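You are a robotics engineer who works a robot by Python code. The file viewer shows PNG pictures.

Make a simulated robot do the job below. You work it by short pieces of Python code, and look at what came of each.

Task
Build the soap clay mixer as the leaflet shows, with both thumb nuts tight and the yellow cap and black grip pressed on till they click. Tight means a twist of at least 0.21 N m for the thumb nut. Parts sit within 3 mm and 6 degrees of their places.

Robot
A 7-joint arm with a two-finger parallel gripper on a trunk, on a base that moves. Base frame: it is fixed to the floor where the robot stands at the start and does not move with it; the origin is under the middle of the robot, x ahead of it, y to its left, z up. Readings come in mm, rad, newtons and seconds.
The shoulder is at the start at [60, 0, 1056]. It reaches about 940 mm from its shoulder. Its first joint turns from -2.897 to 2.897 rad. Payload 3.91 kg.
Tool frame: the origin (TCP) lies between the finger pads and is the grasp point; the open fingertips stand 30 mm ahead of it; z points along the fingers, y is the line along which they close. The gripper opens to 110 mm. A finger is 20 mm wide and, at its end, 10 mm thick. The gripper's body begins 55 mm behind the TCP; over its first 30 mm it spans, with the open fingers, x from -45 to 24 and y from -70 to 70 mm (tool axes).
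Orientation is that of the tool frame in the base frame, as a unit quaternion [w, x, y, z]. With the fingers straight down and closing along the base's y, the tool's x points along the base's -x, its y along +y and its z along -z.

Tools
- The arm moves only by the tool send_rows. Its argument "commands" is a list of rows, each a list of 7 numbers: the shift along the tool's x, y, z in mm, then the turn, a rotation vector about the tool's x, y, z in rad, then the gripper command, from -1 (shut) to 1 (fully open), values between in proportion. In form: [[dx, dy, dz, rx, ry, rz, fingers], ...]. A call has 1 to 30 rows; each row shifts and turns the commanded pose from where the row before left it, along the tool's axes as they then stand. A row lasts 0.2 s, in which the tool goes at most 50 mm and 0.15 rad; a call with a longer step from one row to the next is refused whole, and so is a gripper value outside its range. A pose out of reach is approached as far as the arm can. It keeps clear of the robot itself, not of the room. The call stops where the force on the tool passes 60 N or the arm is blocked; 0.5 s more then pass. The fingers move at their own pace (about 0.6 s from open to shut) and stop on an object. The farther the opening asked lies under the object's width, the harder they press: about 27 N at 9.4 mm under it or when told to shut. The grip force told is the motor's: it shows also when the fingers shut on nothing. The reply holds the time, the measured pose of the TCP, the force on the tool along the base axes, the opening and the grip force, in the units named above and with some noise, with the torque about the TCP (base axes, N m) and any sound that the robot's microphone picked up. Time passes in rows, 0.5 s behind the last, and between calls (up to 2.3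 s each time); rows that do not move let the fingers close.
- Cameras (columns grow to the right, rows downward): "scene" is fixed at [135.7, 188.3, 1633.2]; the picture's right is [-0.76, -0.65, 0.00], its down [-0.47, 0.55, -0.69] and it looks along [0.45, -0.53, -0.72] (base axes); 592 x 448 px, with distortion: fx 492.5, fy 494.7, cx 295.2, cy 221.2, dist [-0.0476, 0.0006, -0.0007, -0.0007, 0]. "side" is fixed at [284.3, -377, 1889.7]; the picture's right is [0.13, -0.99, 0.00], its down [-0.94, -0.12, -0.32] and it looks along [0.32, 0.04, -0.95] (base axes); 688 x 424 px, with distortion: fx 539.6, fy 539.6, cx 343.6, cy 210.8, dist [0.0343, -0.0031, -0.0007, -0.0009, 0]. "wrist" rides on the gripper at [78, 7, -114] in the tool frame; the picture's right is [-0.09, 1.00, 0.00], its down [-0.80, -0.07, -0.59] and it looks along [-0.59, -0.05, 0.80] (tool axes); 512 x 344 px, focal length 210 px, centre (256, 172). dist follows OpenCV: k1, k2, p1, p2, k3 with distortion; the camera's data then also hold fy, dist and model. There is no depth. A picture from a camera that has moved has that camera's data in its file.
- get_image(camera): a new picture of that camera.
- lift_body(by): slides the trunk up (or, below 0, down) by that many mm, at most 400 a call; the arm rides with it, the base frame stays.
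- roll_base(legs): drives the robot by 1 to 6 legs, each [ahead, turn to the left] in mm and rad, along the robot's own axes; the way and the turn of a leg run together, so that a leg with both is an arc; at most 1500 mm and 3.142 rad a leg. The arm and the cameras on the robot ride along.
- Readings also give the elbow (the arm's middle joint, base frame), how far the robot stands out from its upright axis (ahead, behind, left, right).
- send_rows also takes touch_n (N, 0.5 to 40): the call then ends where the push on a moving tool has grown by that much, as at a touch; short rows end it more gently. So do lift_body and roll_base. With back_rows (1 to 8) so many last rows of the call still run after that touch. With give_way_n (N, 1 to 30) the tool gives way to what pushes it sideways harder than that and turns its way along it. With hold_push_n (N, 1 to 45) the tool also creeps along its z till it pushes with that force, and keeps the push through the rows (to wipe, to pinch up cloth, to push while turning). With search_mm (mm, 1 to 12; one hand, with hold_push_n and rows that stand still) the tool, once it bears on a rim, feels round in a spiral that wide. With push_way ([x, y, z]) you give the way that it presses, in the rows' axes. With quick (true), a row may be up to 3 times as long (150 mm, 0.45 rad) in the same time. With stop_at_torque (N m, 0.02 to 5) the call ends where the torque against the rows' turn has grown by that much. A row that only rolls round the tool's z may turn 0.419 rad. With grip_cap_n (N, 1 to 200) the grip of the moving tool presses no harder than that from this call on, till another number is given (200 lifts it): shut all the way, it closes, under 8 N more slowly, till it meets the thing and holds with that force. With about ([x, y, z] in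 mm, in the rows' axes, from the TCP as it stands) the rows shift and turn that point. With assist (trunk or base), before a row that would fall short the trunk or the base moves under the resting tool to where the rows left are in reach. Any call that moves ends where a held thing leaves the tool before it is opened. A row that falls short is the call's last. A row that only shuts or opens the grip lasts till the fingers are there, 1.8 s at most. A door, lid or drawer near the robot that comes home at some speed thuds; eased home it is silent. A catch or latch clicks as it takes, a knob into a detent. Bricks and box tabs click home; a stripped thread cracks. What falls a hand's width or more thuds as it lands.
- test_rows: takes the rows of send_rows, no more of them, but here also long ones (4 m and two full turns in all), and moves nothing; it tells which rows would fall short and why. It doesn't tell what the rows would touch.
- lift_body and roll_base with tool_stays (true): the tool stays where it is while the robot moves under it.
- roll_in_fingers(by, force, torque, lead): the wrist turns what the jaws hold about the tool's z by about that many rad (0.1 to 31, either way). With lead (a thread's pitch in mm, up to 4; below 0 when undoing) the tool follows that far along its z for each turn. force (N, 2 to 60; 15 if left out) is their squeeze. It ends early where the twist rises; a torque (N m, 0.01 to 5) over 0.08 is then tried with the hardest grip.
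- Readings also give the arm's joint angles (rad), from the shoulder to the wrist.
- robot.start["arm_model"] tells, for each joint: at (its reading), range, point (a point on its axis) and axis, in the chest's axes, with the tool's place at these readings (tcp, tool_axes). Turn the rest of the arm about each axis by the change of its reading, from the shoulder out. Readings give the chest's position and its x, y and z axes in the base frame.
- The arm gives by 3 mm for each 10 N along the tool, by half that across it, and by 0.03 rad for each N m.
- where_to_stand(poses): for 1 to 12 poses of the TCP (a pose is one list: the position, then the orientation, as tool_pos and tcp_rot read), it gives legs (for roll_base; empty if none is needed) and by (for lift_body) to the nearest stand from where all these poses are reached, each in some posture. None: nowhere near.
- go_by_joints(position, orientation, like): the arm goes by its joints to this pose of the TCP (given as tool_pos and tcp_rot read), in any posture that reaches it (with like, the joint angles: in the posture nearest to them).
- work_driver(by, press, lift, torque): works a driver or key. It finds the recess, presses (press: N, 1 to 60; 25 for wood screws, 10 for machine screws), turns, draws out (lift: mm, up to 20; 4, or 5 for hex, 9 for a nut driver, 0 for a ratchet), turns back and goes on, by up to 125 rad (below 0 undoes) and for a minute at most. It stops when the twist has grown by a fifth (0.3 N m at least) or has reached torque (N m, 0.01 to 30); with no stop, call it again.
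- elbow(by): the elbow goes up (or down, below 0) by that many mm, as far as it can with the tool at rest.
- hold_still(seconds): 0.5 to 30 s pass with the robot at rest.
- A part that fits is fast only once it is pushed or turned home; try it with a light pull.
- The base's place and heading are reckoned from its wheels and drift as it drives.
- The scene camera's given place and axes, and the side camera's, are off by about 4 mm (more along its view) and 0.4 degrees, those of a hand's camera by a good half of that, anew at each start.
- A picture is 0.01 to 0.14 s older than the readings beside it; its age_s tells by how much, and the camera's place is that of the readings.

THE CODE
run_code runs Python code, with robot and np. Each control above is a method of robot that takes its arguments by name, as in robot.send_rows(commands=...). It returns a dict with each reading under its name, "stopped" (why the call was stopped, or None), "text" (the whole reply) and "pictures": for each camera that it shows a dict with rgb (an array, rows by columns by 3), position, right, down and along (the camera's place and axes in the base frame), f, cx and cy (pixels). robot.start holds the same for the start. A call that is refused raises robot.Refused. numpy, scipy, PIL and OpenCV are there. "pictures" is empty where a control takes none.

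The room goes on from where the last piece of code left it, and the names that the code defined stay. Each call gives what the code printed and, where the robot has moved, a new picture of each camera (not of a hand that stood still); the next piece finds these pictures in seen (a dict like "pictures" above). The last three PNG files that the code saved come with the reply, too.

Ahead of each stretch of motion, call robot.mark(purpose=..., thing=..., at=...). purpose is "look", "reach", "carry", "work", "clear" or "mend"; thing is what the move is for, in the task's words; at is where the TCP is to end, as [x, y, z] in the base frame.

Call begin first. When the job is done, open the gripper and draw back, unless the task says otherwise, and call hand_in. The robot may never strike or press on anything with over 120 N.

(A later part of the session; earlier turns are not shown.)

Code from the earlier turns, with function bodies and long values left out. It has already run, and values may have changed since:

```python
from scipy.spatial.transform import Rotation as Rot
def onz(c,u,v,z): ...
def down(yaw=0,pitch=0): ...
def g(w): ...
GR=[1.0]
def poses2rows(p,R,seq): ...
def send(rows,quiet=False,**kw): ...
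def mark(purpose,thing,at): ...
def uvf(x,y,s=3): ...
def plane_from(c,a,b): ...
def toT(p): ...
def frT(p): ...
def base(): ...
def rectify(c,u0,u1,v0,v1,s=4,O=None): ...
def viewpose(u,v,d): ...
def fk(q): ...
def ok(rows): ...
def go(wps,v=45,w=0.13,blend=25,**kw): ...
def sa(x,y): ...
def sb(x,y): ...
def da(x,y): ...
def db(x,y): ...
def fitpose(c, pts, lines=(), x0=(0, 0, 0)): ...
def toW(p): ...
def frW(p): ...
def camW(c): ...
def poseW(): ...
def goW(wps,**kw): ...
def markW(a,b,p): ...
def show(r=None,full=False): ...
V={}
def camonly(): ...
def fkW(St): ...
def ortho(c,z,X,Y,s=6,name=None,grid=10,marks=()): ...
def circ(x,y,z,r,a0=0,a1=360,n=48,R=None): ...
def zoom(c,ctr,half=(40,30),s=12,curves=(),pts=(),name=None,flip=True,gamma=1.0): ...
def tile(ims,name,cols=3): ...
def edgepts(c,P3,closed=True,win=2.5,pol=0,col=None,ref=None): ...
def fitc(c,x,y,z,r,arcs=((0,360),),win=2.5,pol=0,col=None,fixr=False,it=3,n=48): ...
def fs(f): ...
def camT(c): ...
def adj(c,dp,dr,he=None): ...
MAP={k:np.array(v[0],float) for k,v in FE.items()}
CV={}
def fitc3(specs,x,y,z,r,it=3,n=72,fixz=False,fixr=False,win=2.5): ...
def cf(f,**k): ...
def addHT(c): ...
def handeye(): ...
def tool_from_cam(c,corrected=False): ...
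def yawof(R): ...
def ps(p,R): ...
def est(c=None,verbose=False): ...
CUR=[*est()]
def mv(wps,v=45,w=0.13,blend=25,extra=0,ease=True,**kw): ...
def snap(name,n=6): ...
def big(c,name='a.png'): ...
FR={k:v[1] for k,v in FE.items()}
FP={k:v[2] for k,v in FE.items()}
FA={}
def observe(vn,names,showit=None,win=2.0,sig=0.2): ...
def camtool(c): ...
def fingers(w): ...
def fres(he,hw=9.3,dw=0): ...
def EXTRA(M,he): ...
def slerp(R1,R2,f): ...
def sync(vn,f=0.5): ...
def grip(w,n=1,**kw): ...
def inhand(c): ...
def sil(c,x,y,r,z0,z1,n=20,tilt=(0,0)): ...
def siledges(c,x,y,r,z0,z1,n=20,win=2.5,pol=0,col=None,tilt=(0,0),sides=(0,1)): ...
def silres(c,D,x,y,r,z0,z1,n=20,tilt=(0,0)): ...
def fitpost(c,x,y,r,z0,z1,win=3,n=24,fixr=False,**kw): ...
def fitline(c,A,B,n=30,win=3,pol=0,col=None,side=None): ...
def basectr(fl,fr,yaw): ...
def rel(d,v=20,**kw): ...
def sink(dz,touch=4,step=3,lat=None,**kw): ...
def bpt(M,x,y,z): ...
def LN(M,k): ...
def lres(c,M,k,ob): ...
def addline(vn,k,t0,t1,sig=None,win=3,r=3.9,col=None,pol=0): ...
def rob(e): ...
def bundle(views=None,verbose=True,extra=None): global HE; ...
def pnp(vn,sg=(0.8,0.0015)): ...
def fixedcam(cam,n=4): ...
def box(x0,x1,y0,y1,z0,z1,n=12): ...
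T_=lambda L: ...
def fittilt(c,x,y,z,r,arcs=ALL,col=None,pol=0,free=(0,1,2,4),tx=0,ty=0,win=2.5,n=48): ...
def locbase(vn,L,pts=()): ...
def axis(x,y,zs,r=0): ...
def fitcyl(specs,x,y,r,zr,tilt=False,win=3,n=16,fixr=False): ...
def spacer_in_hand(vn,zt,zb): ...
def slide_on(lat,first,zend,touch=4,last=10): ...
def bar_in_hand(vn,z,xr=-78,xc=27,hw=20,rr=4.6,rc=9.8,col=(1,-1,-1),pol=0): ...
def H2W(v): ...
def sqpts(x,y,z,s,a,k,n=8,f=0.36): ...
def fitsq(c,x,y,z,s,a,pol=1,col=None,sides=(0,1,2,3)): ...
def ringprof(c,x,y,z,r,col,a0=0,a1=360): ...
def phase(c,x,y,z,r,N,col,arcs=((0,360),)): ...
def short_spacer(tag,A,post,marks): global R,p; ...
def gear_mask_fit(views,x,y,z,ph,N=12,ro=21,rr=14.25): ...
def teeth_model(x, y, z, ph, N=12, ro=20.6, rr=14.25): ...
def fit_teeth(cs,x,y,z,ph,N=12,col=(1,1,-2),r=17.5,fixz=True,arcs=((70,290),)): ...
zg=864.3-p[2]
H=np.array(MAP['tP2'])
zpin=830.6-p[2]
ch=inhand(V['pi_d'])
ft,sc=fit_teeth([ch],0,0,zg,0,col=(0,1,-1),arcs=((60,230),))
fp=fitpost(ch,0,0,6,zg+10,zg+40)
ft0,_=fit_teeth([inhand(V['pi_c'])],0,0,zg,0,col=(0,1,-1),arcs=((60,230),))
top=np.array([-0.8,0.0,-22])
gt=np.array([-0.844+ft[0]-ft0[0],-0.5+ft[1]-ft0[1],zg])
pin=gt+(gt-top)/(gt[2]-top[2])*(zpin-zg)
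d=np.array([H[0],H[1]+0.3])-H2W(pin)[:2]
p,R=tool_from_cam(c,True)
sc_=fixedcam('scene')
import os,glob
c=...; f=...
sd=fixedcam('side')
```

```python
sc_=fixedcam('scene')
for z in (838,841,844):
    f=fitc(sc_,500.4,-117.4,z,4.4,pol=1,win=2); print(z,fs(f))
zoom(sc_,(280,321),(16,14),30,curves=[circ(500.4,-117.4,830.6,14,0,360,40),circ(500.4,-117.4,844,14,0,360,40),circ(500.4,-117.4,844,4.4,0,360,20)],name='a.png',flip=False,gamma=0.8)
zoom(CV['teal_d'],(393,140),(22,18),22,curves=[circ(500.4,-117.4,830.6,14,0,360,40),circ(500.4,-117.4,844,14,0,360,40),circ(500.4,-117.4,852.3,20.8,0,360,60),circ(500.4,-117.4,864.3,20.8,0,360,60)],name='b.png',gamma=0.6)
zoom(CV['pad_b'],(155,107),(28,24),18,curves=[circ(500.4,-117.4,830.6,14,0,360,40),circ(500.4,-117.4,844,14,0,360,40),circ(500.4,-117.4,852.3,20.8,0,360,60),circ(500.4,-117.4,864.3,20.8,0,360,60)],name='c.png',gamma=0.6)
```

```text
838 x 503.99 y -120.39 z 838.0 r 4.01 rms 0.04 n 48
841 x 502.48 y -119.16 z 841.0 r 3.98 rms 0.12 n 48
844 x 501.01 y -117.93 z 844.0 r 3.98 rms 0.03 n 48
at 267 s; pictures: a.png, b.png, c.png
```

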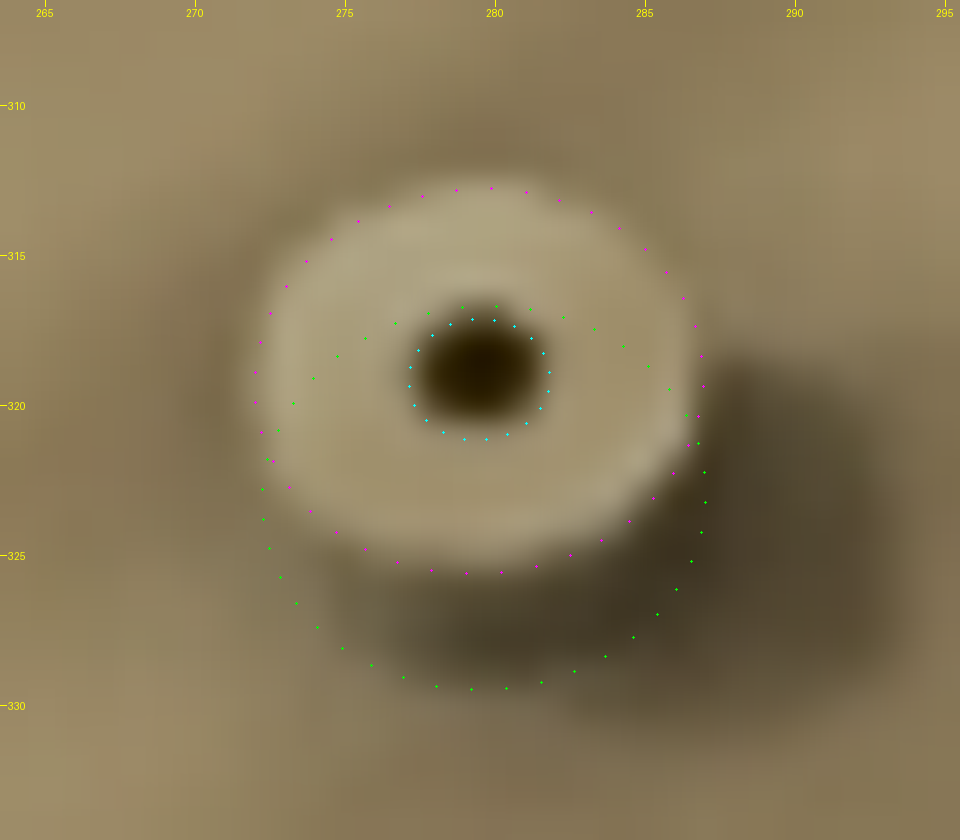

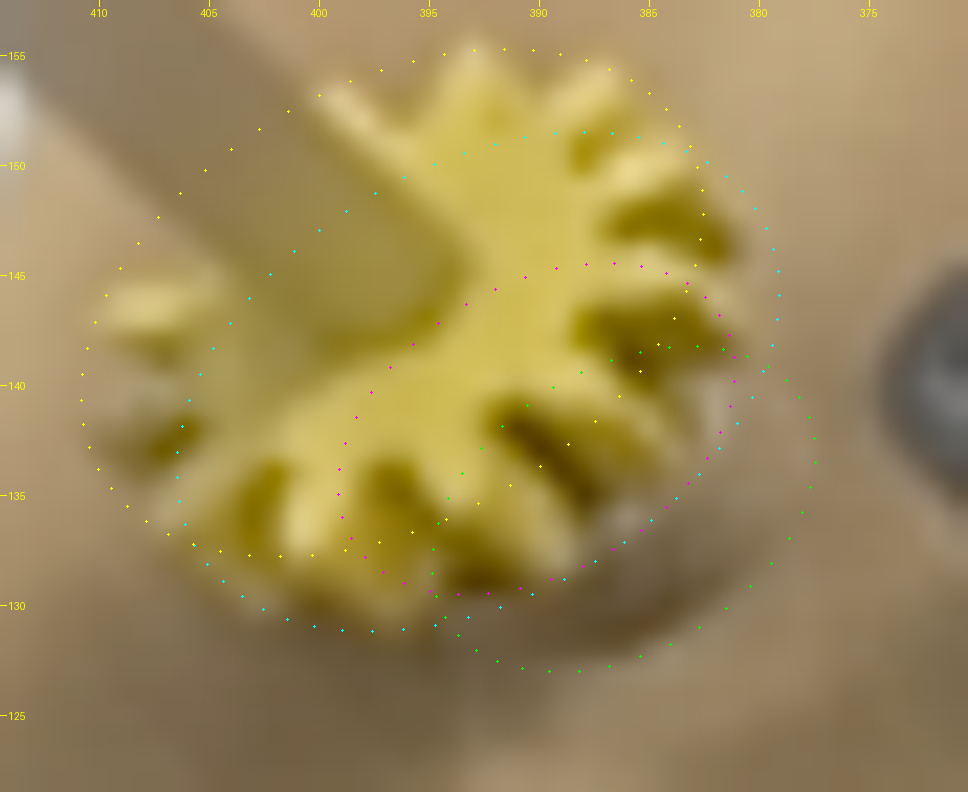

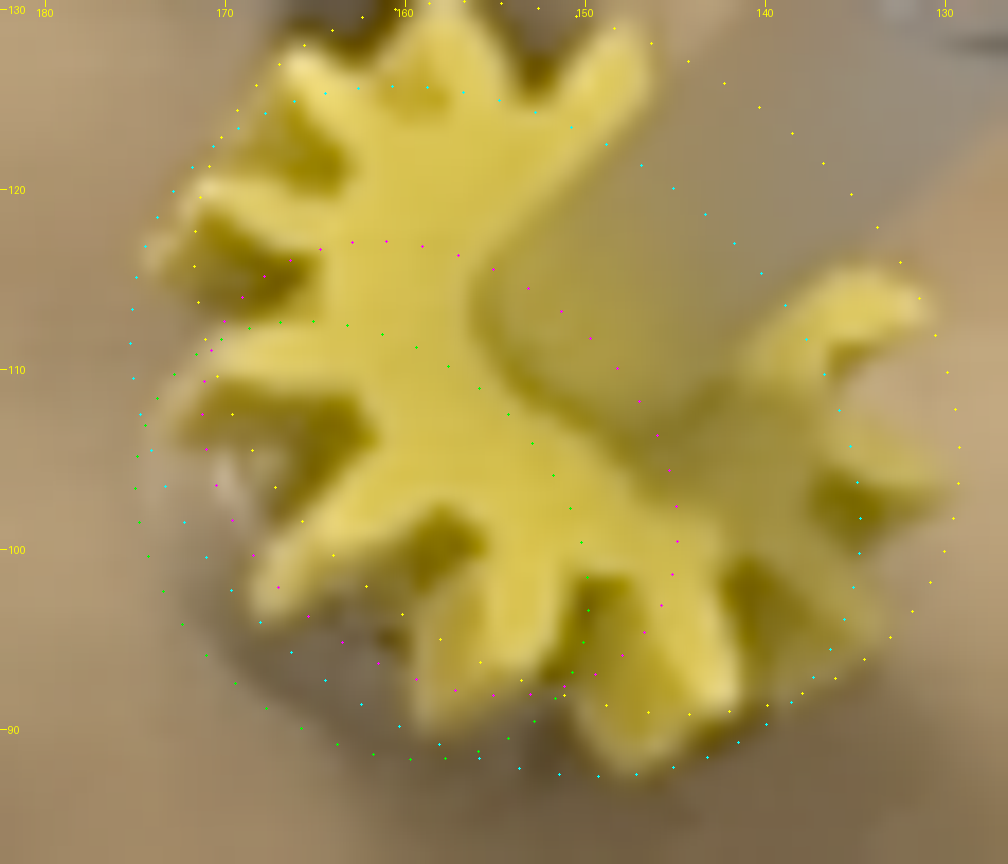

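```python
markW('work','yellow pinion',[717.4,-145.4,1050])
CUR[0]=p.copy(); p_up=p.copy(); R_up=CUR[1].copy(); P0=np.array([716.55,-145.4,945.0])
def lean(th,dz,dy=0):
    Q=Rot.from_rotvec([-np.radians(th),0,0]).as_matrix(); return (P0+Q@(p_up-P0)+[0,dy,dz],Q@R_up,GR[0])
def run_seq(seq,**kw):
    r=send(poses2rows(CUR[0],CUR[1],seq),**kw); e=est()
    CUR[:]=e if r['stopped'] else seq[-1][:2]
    print('   cmd',ps(*seq[-1][:2]),'| est',ps(*e)); return r
seq=[lean(1.5,0.4,.1),lean(3,0.4,.2),lean(4.5,0,.3),lean(4.5,-1.8,.3),lean(4.5,-3.5,.3)]
r=run_seq(seq,touch_n=6)
c=snap('pi_f',6); c,cvs=locbase('pi_f',[('pR',988,1004),('eN',.02,.97),('eR',.03,.3),('eL',.03,.35)],['nut2'])
p,R=tool_from_cam(c,True); print('gear top',H2W(gt),'pin',H2W(pin))
f=fitc(c,715.1,-198,976.4,14); print(fs(f),fit_teeth([c],715.1,-198,966.3,6,N=24,col=(2,-1,-1),r=35.7,arcs=((130,410),),fixz=True))
zoom(c,(240,117),(50,35),11,name='a.png')
sc_=fixedcam('scene'); zoom(sc_,(220,195),(30,25),16,name='b.png',flip=False)
```

```text
t 268.1 W [718.2, -135.5, 1058.0] z [-0.001, -0.08] yaw -1.68 F [-0.0, -0.1, -0.3] M [-0.03, -0.01, 0.03] w 7.0 27.2 | stop: None | q [-0.492, 0.522, -0.349, 1.157, 0.093, 1.503, 0.19] elb [374.0, -180.0, 1254.0]
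   >> joints allow a turn about the tool's z of: [3.316, -3.491]
   cmd [ 717.39 -136.25 1056.33] tilt [  0.4 -77.9] yaw -1.64 | est [ 717.7  -135.76 1057.76] tilt [ -0.5 -80.1] yaw -1.64
pi_f dv [0.7  1.11 0.48] [-0.2  1.6 -0.4] {'nut2': 0.29} {'pR': 0.1, 'eN': 0.21, 'eR': 0.23, 'eL': 0.24}
tool [ 718.09 -135.86 1057.5 ] tilt [ -1.2 -80.8] yaw -1.58
gear top [ 717.206 -142.551  974.404] pin [ 717.177 -145.259  940.813]
x 715.20 y -198.56 z 976.4 r 13.85 rms 0.27 n 43 (array([ 715.058, -198.569,    6.099]), np.float64(132.81196095185533))
at 268 s; pictures: scene, wrist, side, a.png, b.png
```

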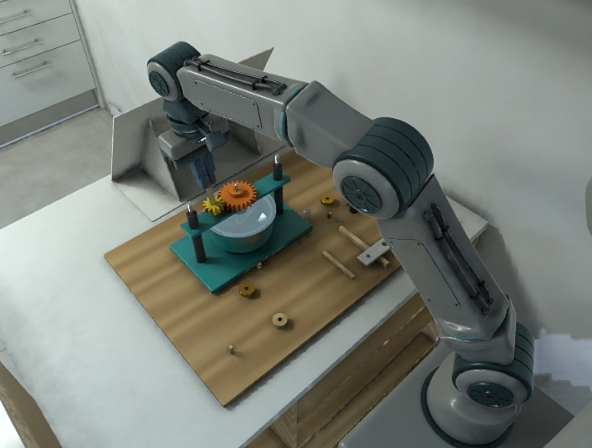

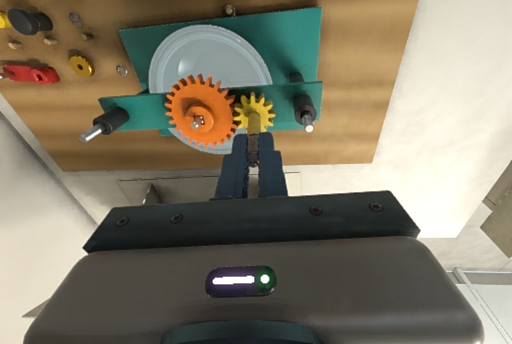

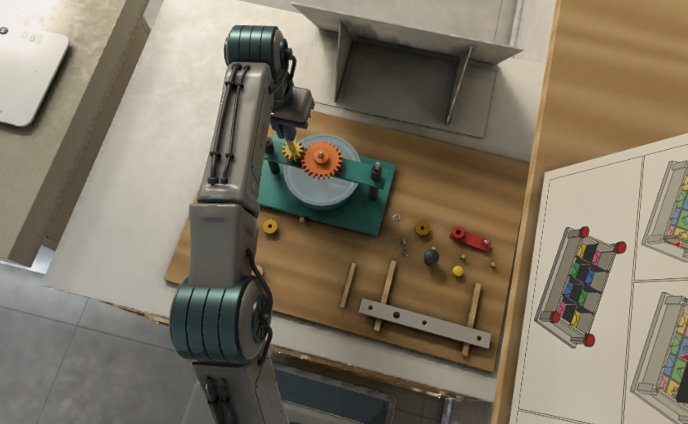

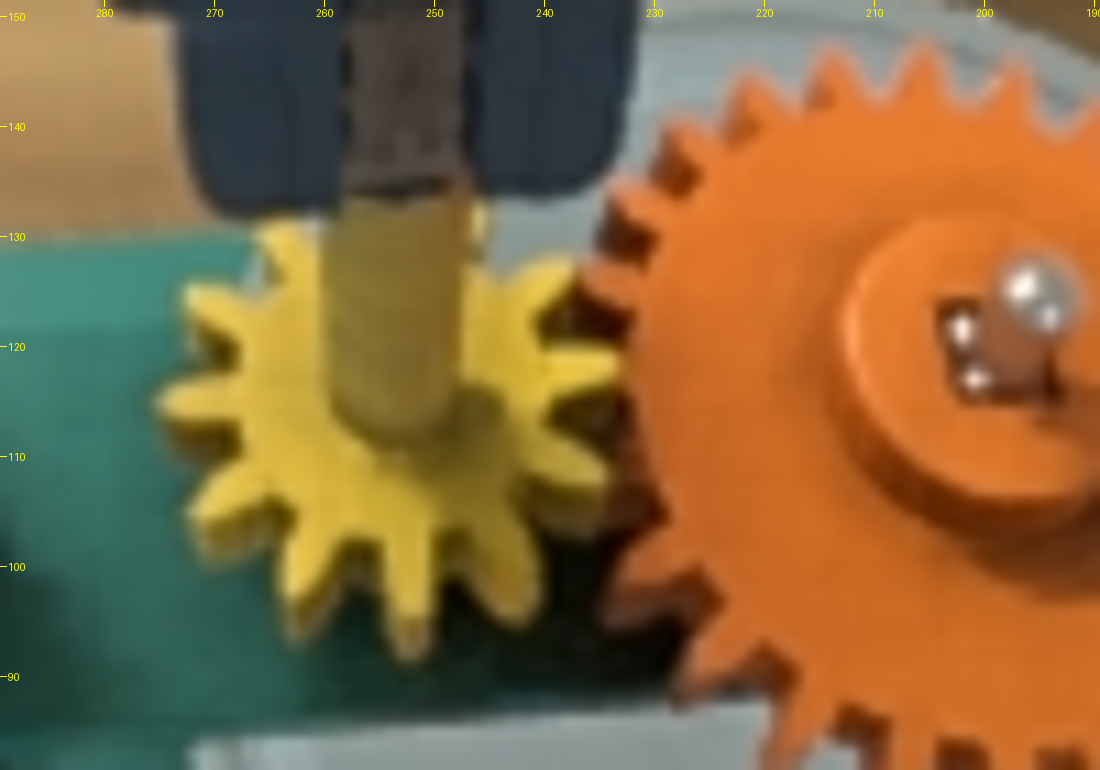

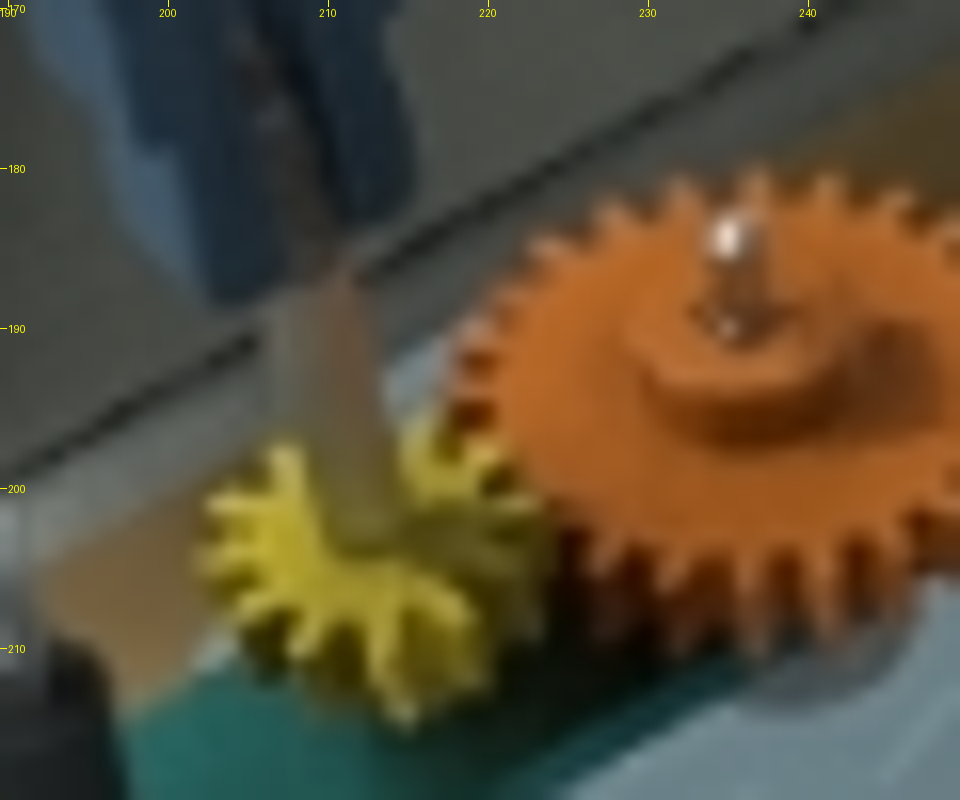

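```python
CUR[0]=p.copy()
seq=[lean(4.3,-4.2,.2),lean(3,-5,.1),lean(1.5,-6),lean(0,-7),lean(0,-8.5),lean(0,-10),lean(0,-11.5),lean(0,-13),lean(0,-14.5)]
r=run_seq(seq,touch_n=5)
c=snap('pi_g',6); c,cvs=locbase('pi_g',[('pR',988,1004),('eN',.02,.97),('eR',.03,.3),('eL',.03,.35)],['nut2'])
p,R=tool_from_cam(c,True); print('gear top',H2W(gt),'pin',H2W(pin))
f=fitc(c,715.1,-198.5,976.4,14); print(fs(f),fit_teeth([c],715.1,-198,966.3,6,N=24,col=(2,-1,-1),r=35.7,arcs=((130,410),),fixz=True))
zoom(c,(240,117),(50,35),11,name='a.png')
sc_=fixedcam('scene'); zoom(sc_,(220,195),(30,25),16,name='b.png',flip=False)
```

```text
t 270.4 W [716.8, -145.9, 1049.4] z [0.002, -0.0] yaw -1.56 F [0.7, 0.8, 0.8] M [0.03, -0.02, 0.03] w 7.0 27.6 | stop: stopped in row 9: the force on the tool changed by as much as was asked; the commanded pose now lies on the row's line, as far along as the tool got | q [-0.445, 0.496, -0.33, 1.218, 0.157, 1.45, 0.145] elb [367.0, -192.0, 1258.0]
   >> joints allow a turn about the tool's z of: [3.316, -3.316] / stopped in row 9: the force on the tool changed by as much as was asked; the commanded pose now lies on the row's line, as far along as the tool got
   cmd [ 717.39 -145.59 1045.67] tilt [0.4 0.5] yaw -1.64 | est [ 716.62 -145.16 1049.37] tilt [2.3 0.8] yaw -1.56
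pi_g dv [-0.06 -0.17  0.6 ] [-1.7  1.9 -1.1] {'nut2': 0.28} {'pR': 0.09, 'eN': 0.01, 'eR': 0.17, 'eL': 0.13}
tool [ 716.43 -145.37 1049.42] tilt [ 1.1 -0.3] yaw -1.52
gear top [ 715.744 -145.347  966.051] pin [ 715.795 -145.344  932.351]
x 714.55 y -198.51 z 976.4 r 13.86 rms 0.15 n 43 (array([ 714.344, -198.44 ,    6.162]), np.float64(143.42431802448615))
at 270 s; pictures: scene, wrist, side, a.png, b.png
```

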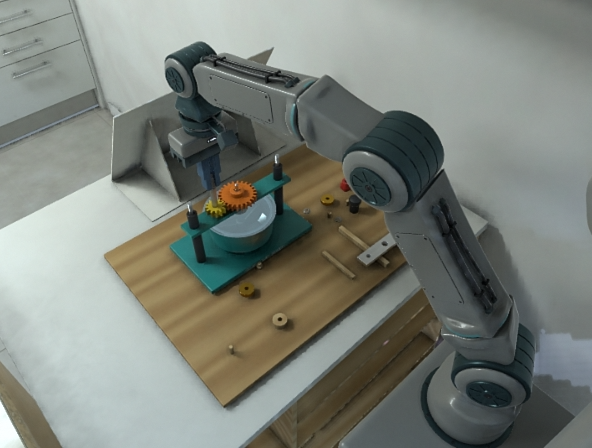

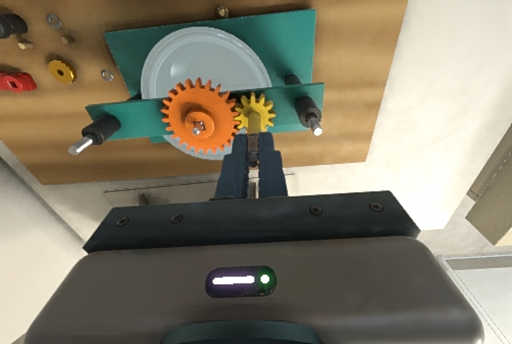

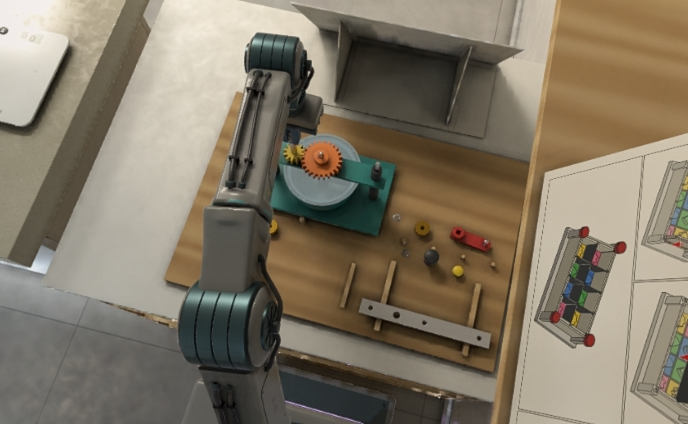

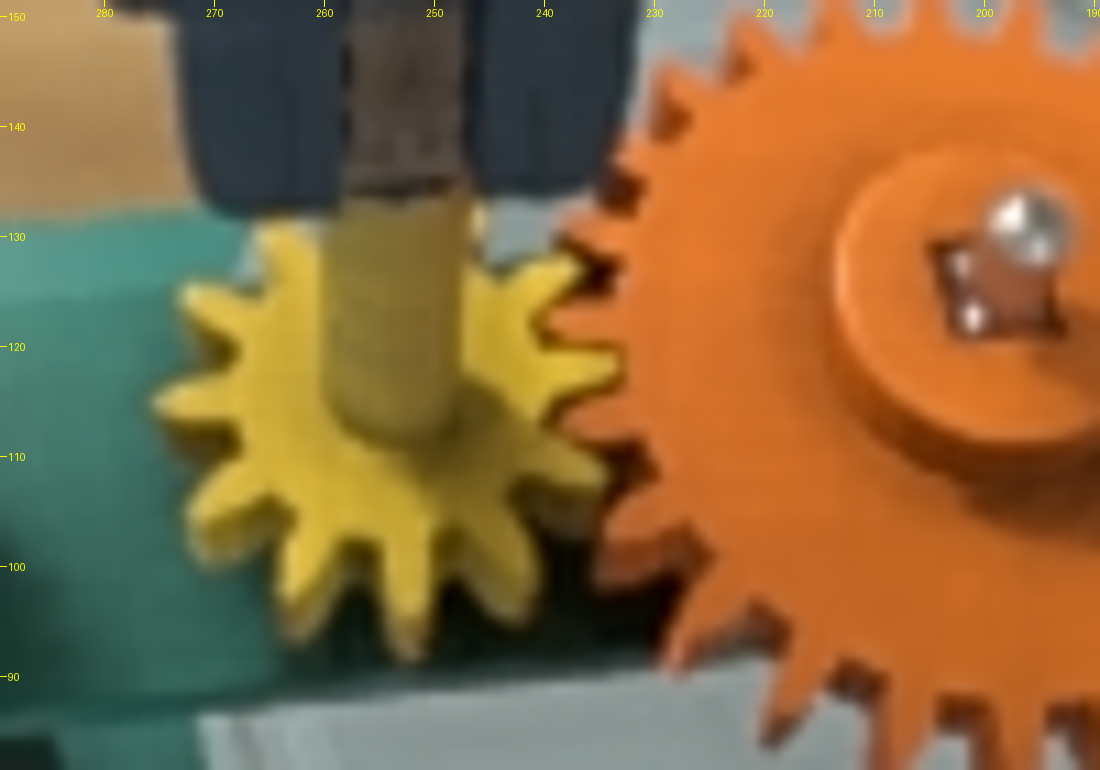

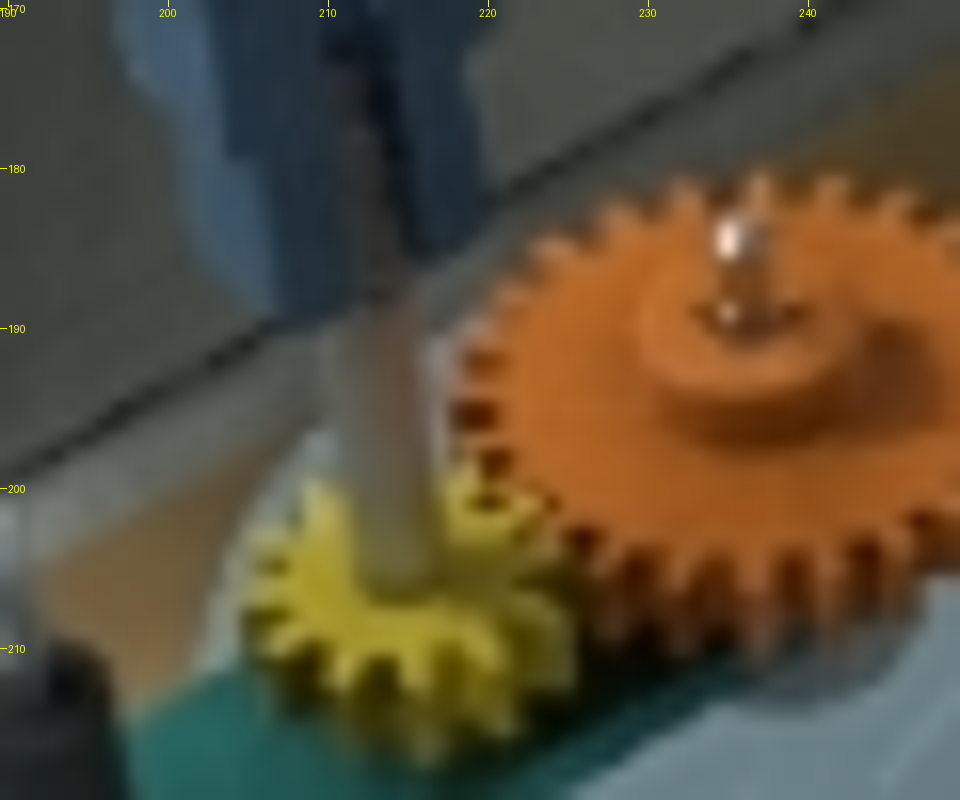

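```python
print(FR, FP, FA)
print(ps(*V['teal_a']['cur']),ps(*V['teal_b']['cur']),ps(*V['teal_c']['cur']),ps(*V['teal_d']['cur']),ps(*V['teal_e']['cur']))
big(CV['teal_a'],'a.png'); big(CV['teal_d'],'b.png')
```

```text
{'tealL': 4.5, 'tealP': 4.2, 'tealC': 10, 'tealR': 4.5, 'greyL': 4.5, 'greyP': 6.5, 'greyC': 4.5, 'greyR': 4.5, 'red': 4.3, 'wash1': 8, 'wash2': 8, 'nut1': 3.7, 'nut2': 3.7, 'sp_s1': 4.6, 'sp_s2': 4.6, 'sp_l1': 4.6, 'sp_l2': 4.6, 'gear': 5, 'bush': 6.3, 'lid': 7, 'floor': 46.5, 'ring': 55.8, 'floor2': 46.4, 'tP2': 4.4} {'tealL': 1, 'tealP': 1, 'tealC': 0, 'tealR': 1, 'greyL': 1, 'greyP': 1, 'greyC': 1, 'greyR': 1, 'red': 0, 'wash1': 0, 'wash2': 0, 'nut1': 1, 'nut2': 1, 'sp_s1': 1, 'sp_s2': 1, 'sp_l1': 1, 'sp_l2': 1, 'gear': 1, 'bush': 1, 'lid': 1, 'floor': 0, 'ring': -1, 'floor2': 0, 'tP2': (-1, 0.6, 0.6)} {}
[ 553.74 -487.24  905.  ] tilt [0. 0.] yaw 88.52 [ 553.36 -487.23  874.  ] tilt [0. 0.] yaw 88.52 [ 553.36 -487.23  874.  ] tilt [0. 0.] yaw 88.52 [ 714.04 -226.03 1045.  ] tilt [0. 0.] yaw 88.52 [ 714.44 -225.35  968.87] tilt [1.7 0.4] yaw 88.46
at 270 s; pictures: a.png, b.png
```

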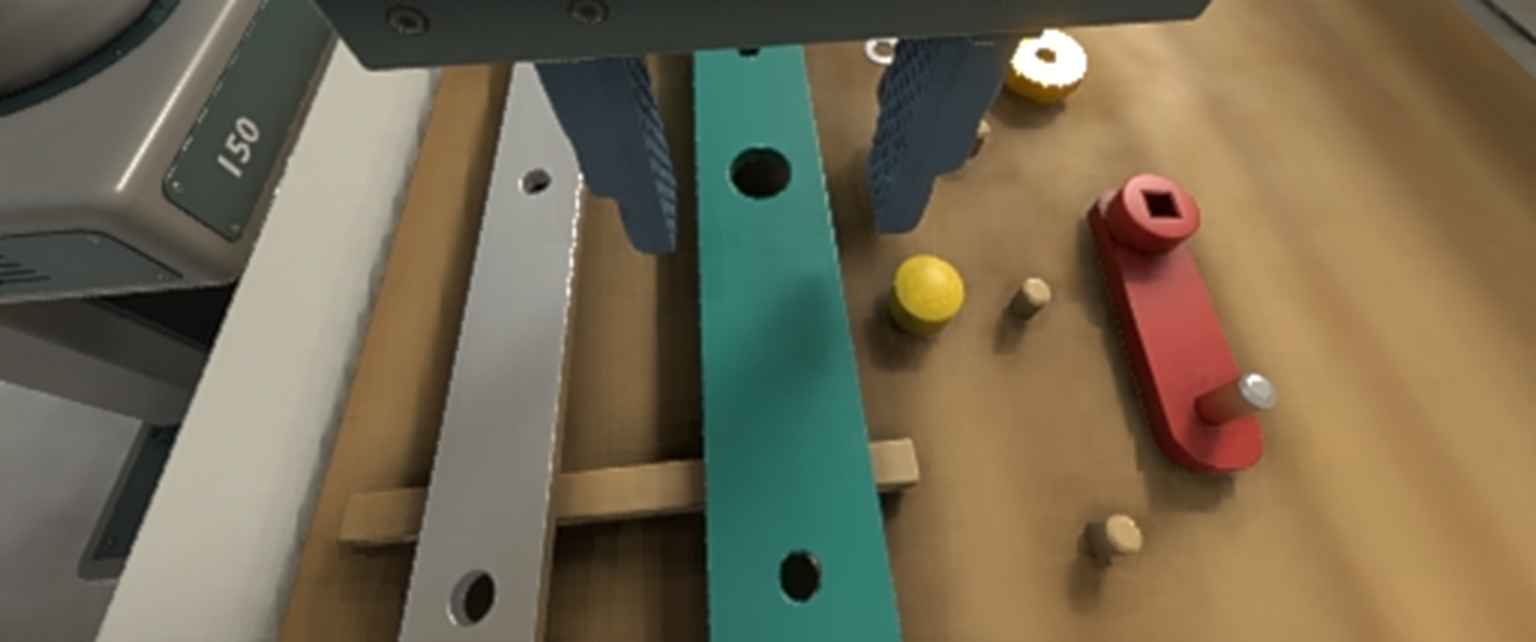

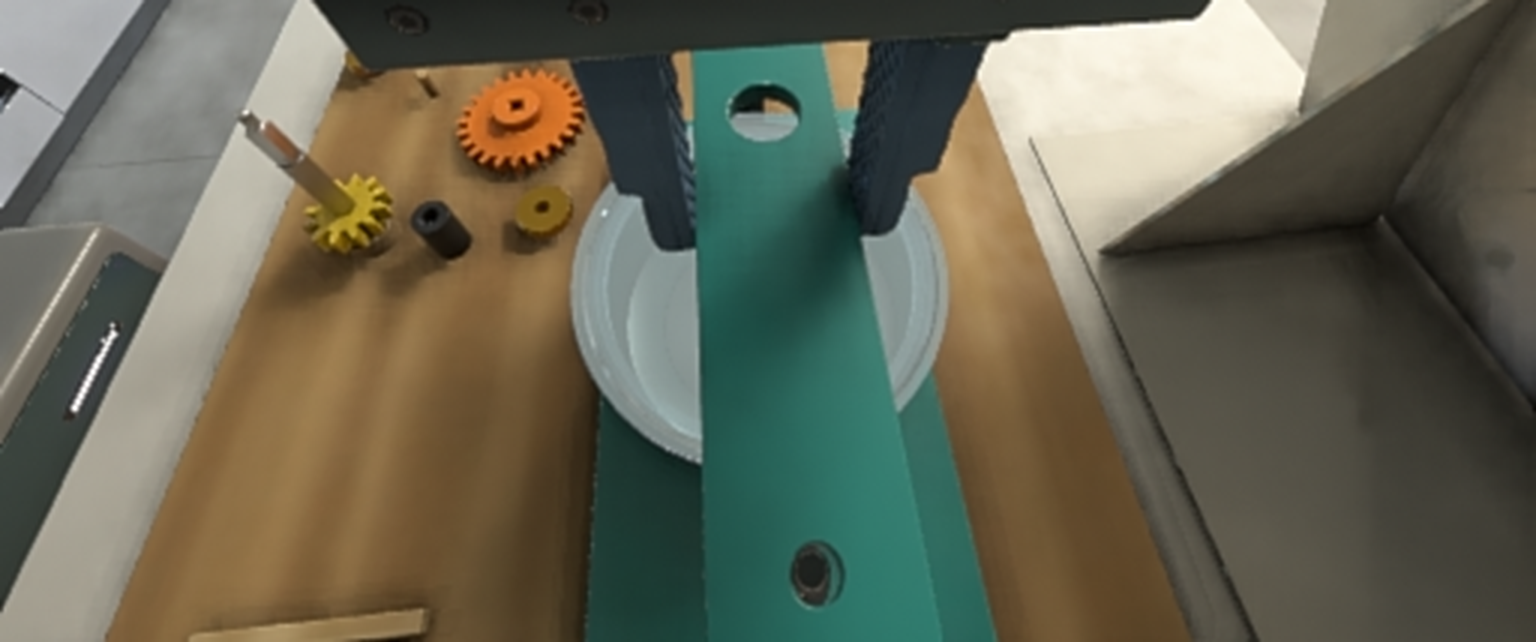

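```python
markW('clear','yellow pinion',[716.5,-145.4,1090])
grip(24,2)
snap('pi_h',5)
GC=np.array(MAP['greyC']); GRr=np.array(MAP['greyR']); GL=np.array(MAP['greyL']); u=(GL-GRr)[:2]; yb=np.degrees(np.arctan2(u[1],u[0])); u/=np.linalg.norm(u)
A=GC[:2]-27*u; print(yb,A); Rb=down(yb)
markW('reach','grey bar',[A[0],A[1],873.5])
c0=CUR[0].copy()
mv([([c0[0],c0[1],1094],down(-1.5),g(24)),([640,-230,1080],down(22),g(32)),([520,-420,985],down(75),g(42)),([A[0],A[1],940],Rb,g(42)),([A[0],A[1],905],Rb,g(42))],v=45,blend=16,extra=2)
snap('gr_a',5); big(CV['gr_a'],'a.png'); zoom(CV['pi_h'],(245,130),(50,40),10,name='b.png')
```

```text
t 271.2 W [717.2, -147.2, 1049.7] z [0.002, -0.0] yaw -1.56 F [-0.2, -0.4, -0.5] M [-0.01, 0.01, 0.0] w 24.5 0.1 | stop: None | q [-0.443, 0.496, -0.33, 1.218, 0.157, 1.45, 0.141] elb [369.0, -192.0, 1260.0]
   >> mean force: [0.32, -0.03, 0.18] / joints allow a turn about the tool's z of: [3.316, -3.316]
88.3585822008846 [ 482.767 -482.756]
t 274.8 W [481.2, -483.3, 905.4] z [0.0, 0.0] yaw 88.29 F [-1.2, -0.0, 0.0] M [0.01, -0.03, 0.0] w 41.2 0.1 | stop: None | q [0.138, 0.154, -0.482, 2.152, 0.096, 0.855, -2.236] elb [260.0, -301.0, 1310.0]
   >> mean force: [0.67, -0.31, -0.37] / joints allow a turn about the tool's z of: [6.283, -0.698]
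   cmd [ 482.77 -482.76  905.  ] tilt [0. 0.] yaw 88.36 | est [ 480.54 -482.8   906.14] tilt [0.5 0.9] yaw 88.26
at 275 s; pictures: scene, wrist, side, a.png, b.png
```

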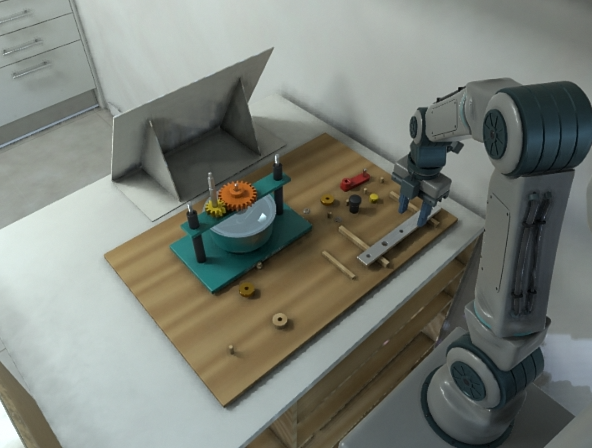

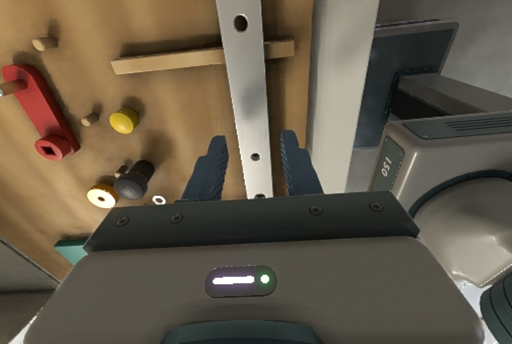

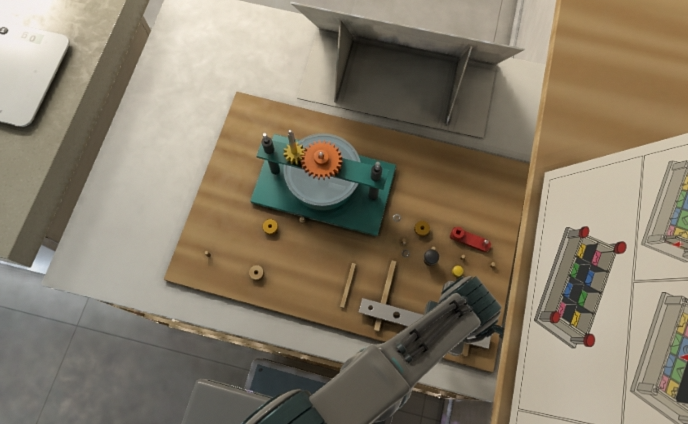

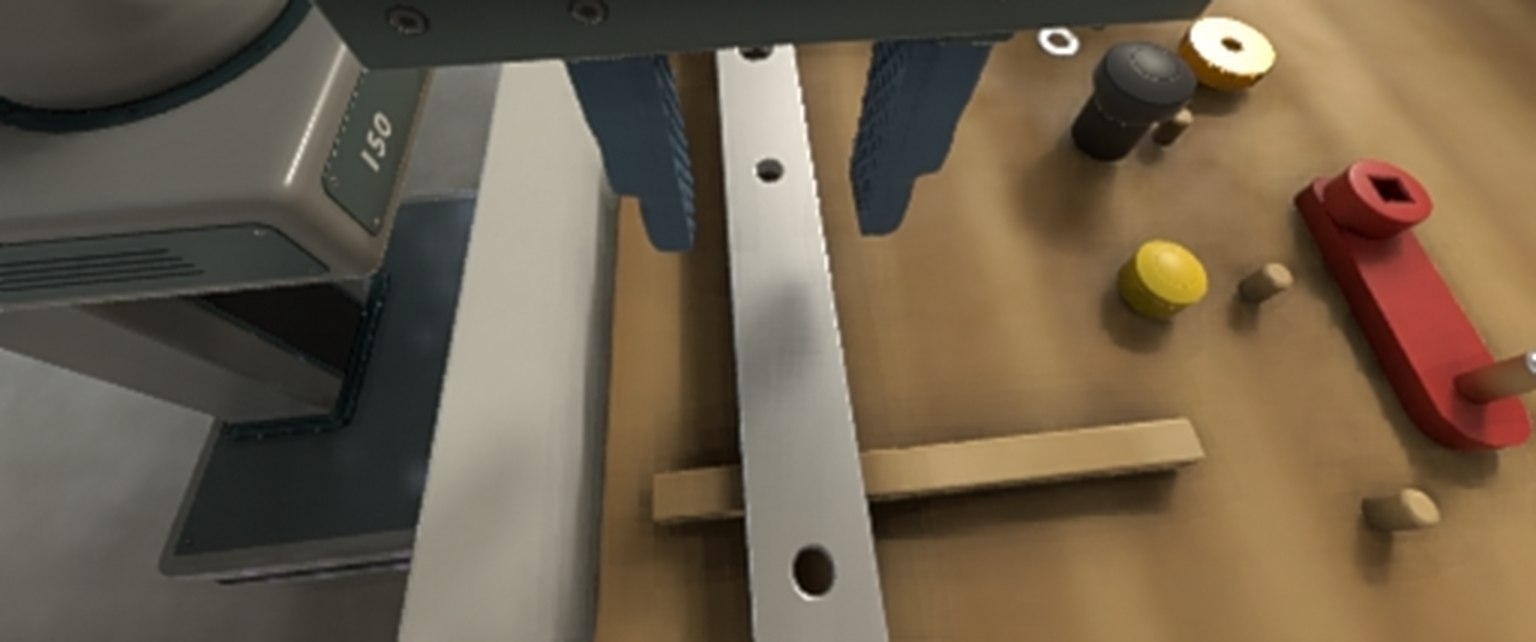

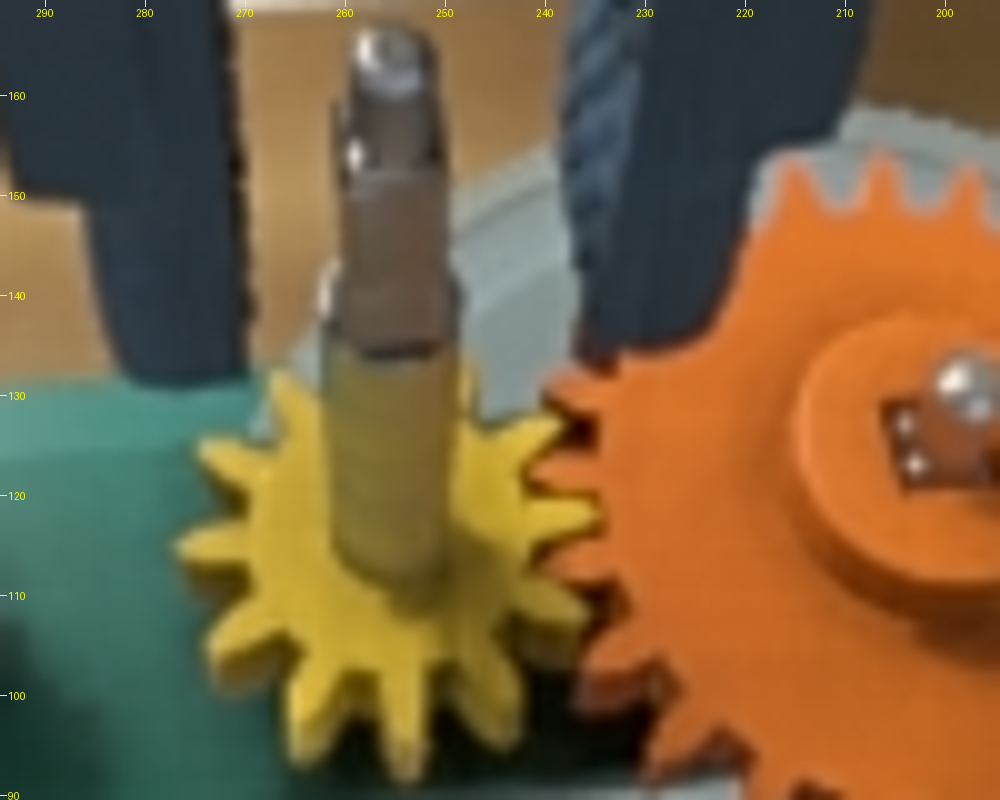

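```python
observe('gr_a',['greyC','greyR','nut2','wash2'],'b.png',win=3)
c=pnp('gr_a'); p,R=tool_from_cam(c,True); print(ps(p,R))
for k in('greyC','greyR'): print(k,MAP[k],fs(fitc(c,*MAP[k],4.5,pol=1)))
fr,fc,la,lb=bar_in_hand('gr_a',850.6-p[2],xr=-78,xc=27,hw=14,rr=4.6,rc=4.6,col=(-1,-1,-1))
c2,cvs=locbase('pi_h',[('pR',988,1004),('eN',.02,.97),('eR',.03,.3),('eL',.03,.35)],['nut2'])
print('pinion',fs(fitpost(c2,716,-145.4,6,972,990)),fs(fitpost(c2,716,-145.4,6,995,1012)),onz(c2,255.3,164.5,1048.1))
sc_=fixedcam('scene'); sd_=fixedcam('side')
cv=[circ(716.4,-145.4,1047,3.2,0,360,12),circ(716.4,-145.4,1015,6,0,360,16),circ(716.4,-145.4,966.2,6,0,360,16),circ(715,-199,990,3.5,0,360,12)]
tile([zoom(sc_,(222,192),(28,26),13,curves=cv,flip=False),zoom(sd_,(305,146),(28,26),13,curves=cv,flip=False)],'a.png',2)
```

```text
gr_a dv [ 0.64 -0.71 -1.13] [-1.  -0.4 -0.6] {'greyC': 0.13, 'greyR': 0.06, 'nut2': 0.07, 'wash2': 0.6} {}
[ 480.6  -484.    905.57] tilt [0.8 0.8] yaw 88.20
greyC [ 483.541 -455.767  850.545] x 483.55 y -455.63 z 850.5 r 4.35 rms 0.14 n 48
greyR [ 480.387 -560.534  850.565] x 480.38 y -560.58 z 850.6 r 4.56 rms 0.16 n 48
gr_a end hole x -77.61 y -1.33 z -55.0 r 5.26 rms 0.38 n 30 | mid hole x 28.36 y -2.01 z -55.0 r 4.34 rms 0.12 n 48 | dist 105.97 ang -0.36
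   edges [-85.  14.] [-18.  14.] 0.00 [-85. -14.] [-18. -14.] 0.00 nan nan
pi_h dv [-0.53  0.59  0.26] [ 0.   1.6 -0.2] {'nut2': 0.14} {'pR': 0.04, 'eN': 0.22, 'eR': 0.08, 'eL': 0.11}
tool [ 716.94 -147.03 1049.34] tilt [-0.4  0.1] yaw -1.59
pinion x 715.94 y -145.88 z 972.0 r 5.75 rms 0.14 n 48 x 715.96 y -145.71 z 995.0 r 5.85 rms 0.15 n 48 [ 717.361 -145.85  1048.1  ]
at 275 s; pictures: b.png, a.png
```

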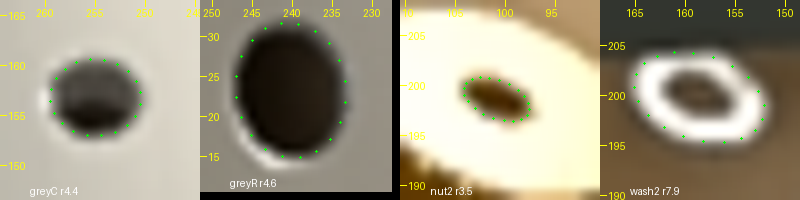

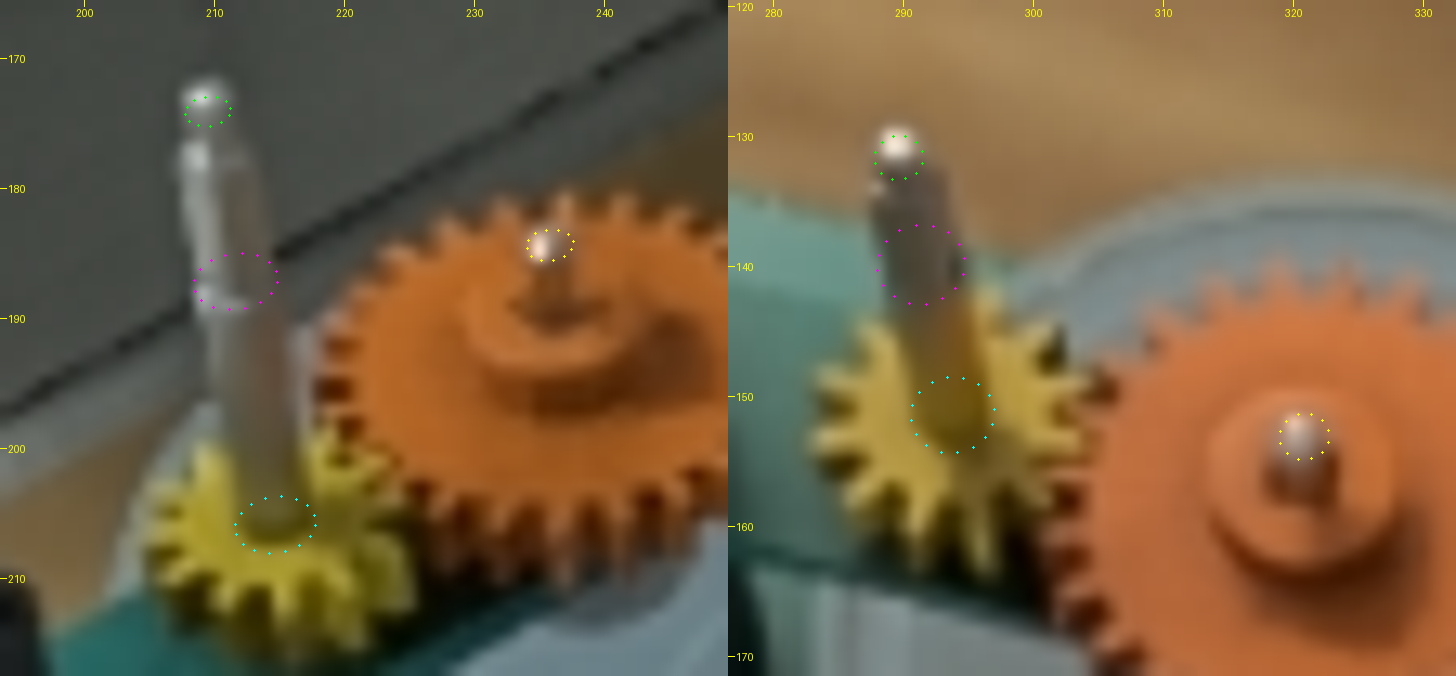

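```python
CUR[0]=p.copy()
mv([([A[0],A[1],890],Rb,g(38)),([A[0],A[1],873.5],Rb,g(36))],v=14,blend=4,extra=1)
c=snap('gr_b',4); observe('gr_b',['greyC','greyR'],win=3); c=pnp('gr_b'); p,R=tool_from_cam(c,True); print(ps(p,R))
assert np.abs(p[:2]-A[:2]).max()<2.5
grip(0); grip(0,1)
c=snap('gr_c',5); zbar=850.6-p[2]
def grey_in_hand(vn,z):
    ch=inhand(V[vn]); fr=fitc(ch,-78,0,z,4.6,pol=0,win=4); fr=fitc(ch,fr['x'],fr['y'],z,4.6,pol=0); fc=fitc(ch,27,0,z,4.4,pol=0,win=3)
    print(vn,'end hole',fs(fr),'| mid hole',fs(fc),'| dist %.2f ang %.2f'%(np.hypot(fr['x']-fc['x'],fr['y']-fc['y']),np.degrees(np.arctan2(fc['y']-fr['y'],fc['x']-fr['x']))))
    la=fitline(ch,[-85,14,z],[-18,14,z],col=(0,0,-1),win=3); lb=fitline(ch,[-18,-14,z],[-85,-14,z],col=(0,0,-1),win=3)
    print('   edges',la['A'][:2],la['B'][:2],'%.2f'%la['ang'],lb['B'][:2],lb['A'][:2],'%.2f'%((lb['ang']+360)%360-180),la['rms'],lb['rms'])
    return fr,fc,la,lb
fr,fc,la,lb=grey_in_hand('gr_c',zbar)
big(c,'a.png')
```

```text
t 276.1 W [483.3, -482.1, 872.4] z [0.001, -0.001] yaw 88.29 F [-0.3, 0.0, -0.4] M [-0.01, 0.02, 0.0] w 36.4 0.2 | stop: None | q [0.159, 0.218, -0.464, 2.187, 0.141, 0.764, -2.274] elb [280.0, -305.0, 1303.0]
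   >> joints allow a turn about the tool's z of: [6.283, -0.873]
   cmd [ 482.77 -482.76  873.5 ] tilt [0. 0.] yaw 88.36 | est [ 483.37 -481.94  873.42] tilt [ 0.8 -0.7] yaw 88.24
gr_b dv [-0.79 -0.75 -0.68] [-0.6  0.4 -0.6] {'greyC': 0.1, 'greyR': 0.08} {}
[ 483.29 -483.11  873.14] tilt [ 0.1 -1.3] yaw 88.11
t 276.7 W [483.3, -482.1, 871.9] z [0.001, 0.001] yaw 88.29 F [0.4, 0.4, 1.3] M [0.02, -0.05, 0.04] w 27.3 27.0 | stop: None | q [0.159, 0.218, -0.464, 2.189, 0.143, 0.763, -2.274] elb [280.0, -305.0, 1303.0]
   >> mean force: [0.07, -0.22, 0.37] / joints allow a turn about the tool's z of: [6.283, -0.873]
t 277.0 W [483.3, -482.1, 871.9] z [0.001, -0.001] yaw 88.29 F [0.0, 0.7, 0.8] M [0.02, -0.02, 0.04] w 27.3 26.8 | stop: None | q [0.159, 0.218, -0.464, 2.189, 0.143, 0.763, -2.274] elb [280.0, -305.0, 1303.0]
   >> mean force: [-0.73, -0.1, 1.02] / joints allow a turn about the tool's z of: [6.283, -0.873]
gr_c end hole x -77.50 y -0.90 z -22.5 r 4.67 rms 0.17 n 48 | mid hole x 27.80 y -0.54 z -22.5 r 4.50 rms 0.15 n 48 | dist 105.30 ang 0.20
   edges [-85.     13.401] [-18.     13.677] 0.24 [-85.    -14.843] [-18.    -14.587] 0.22 0.15471935881020452 0.14680484049240664
at 277 s; pictures: scene, wrist, side, a.png
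```

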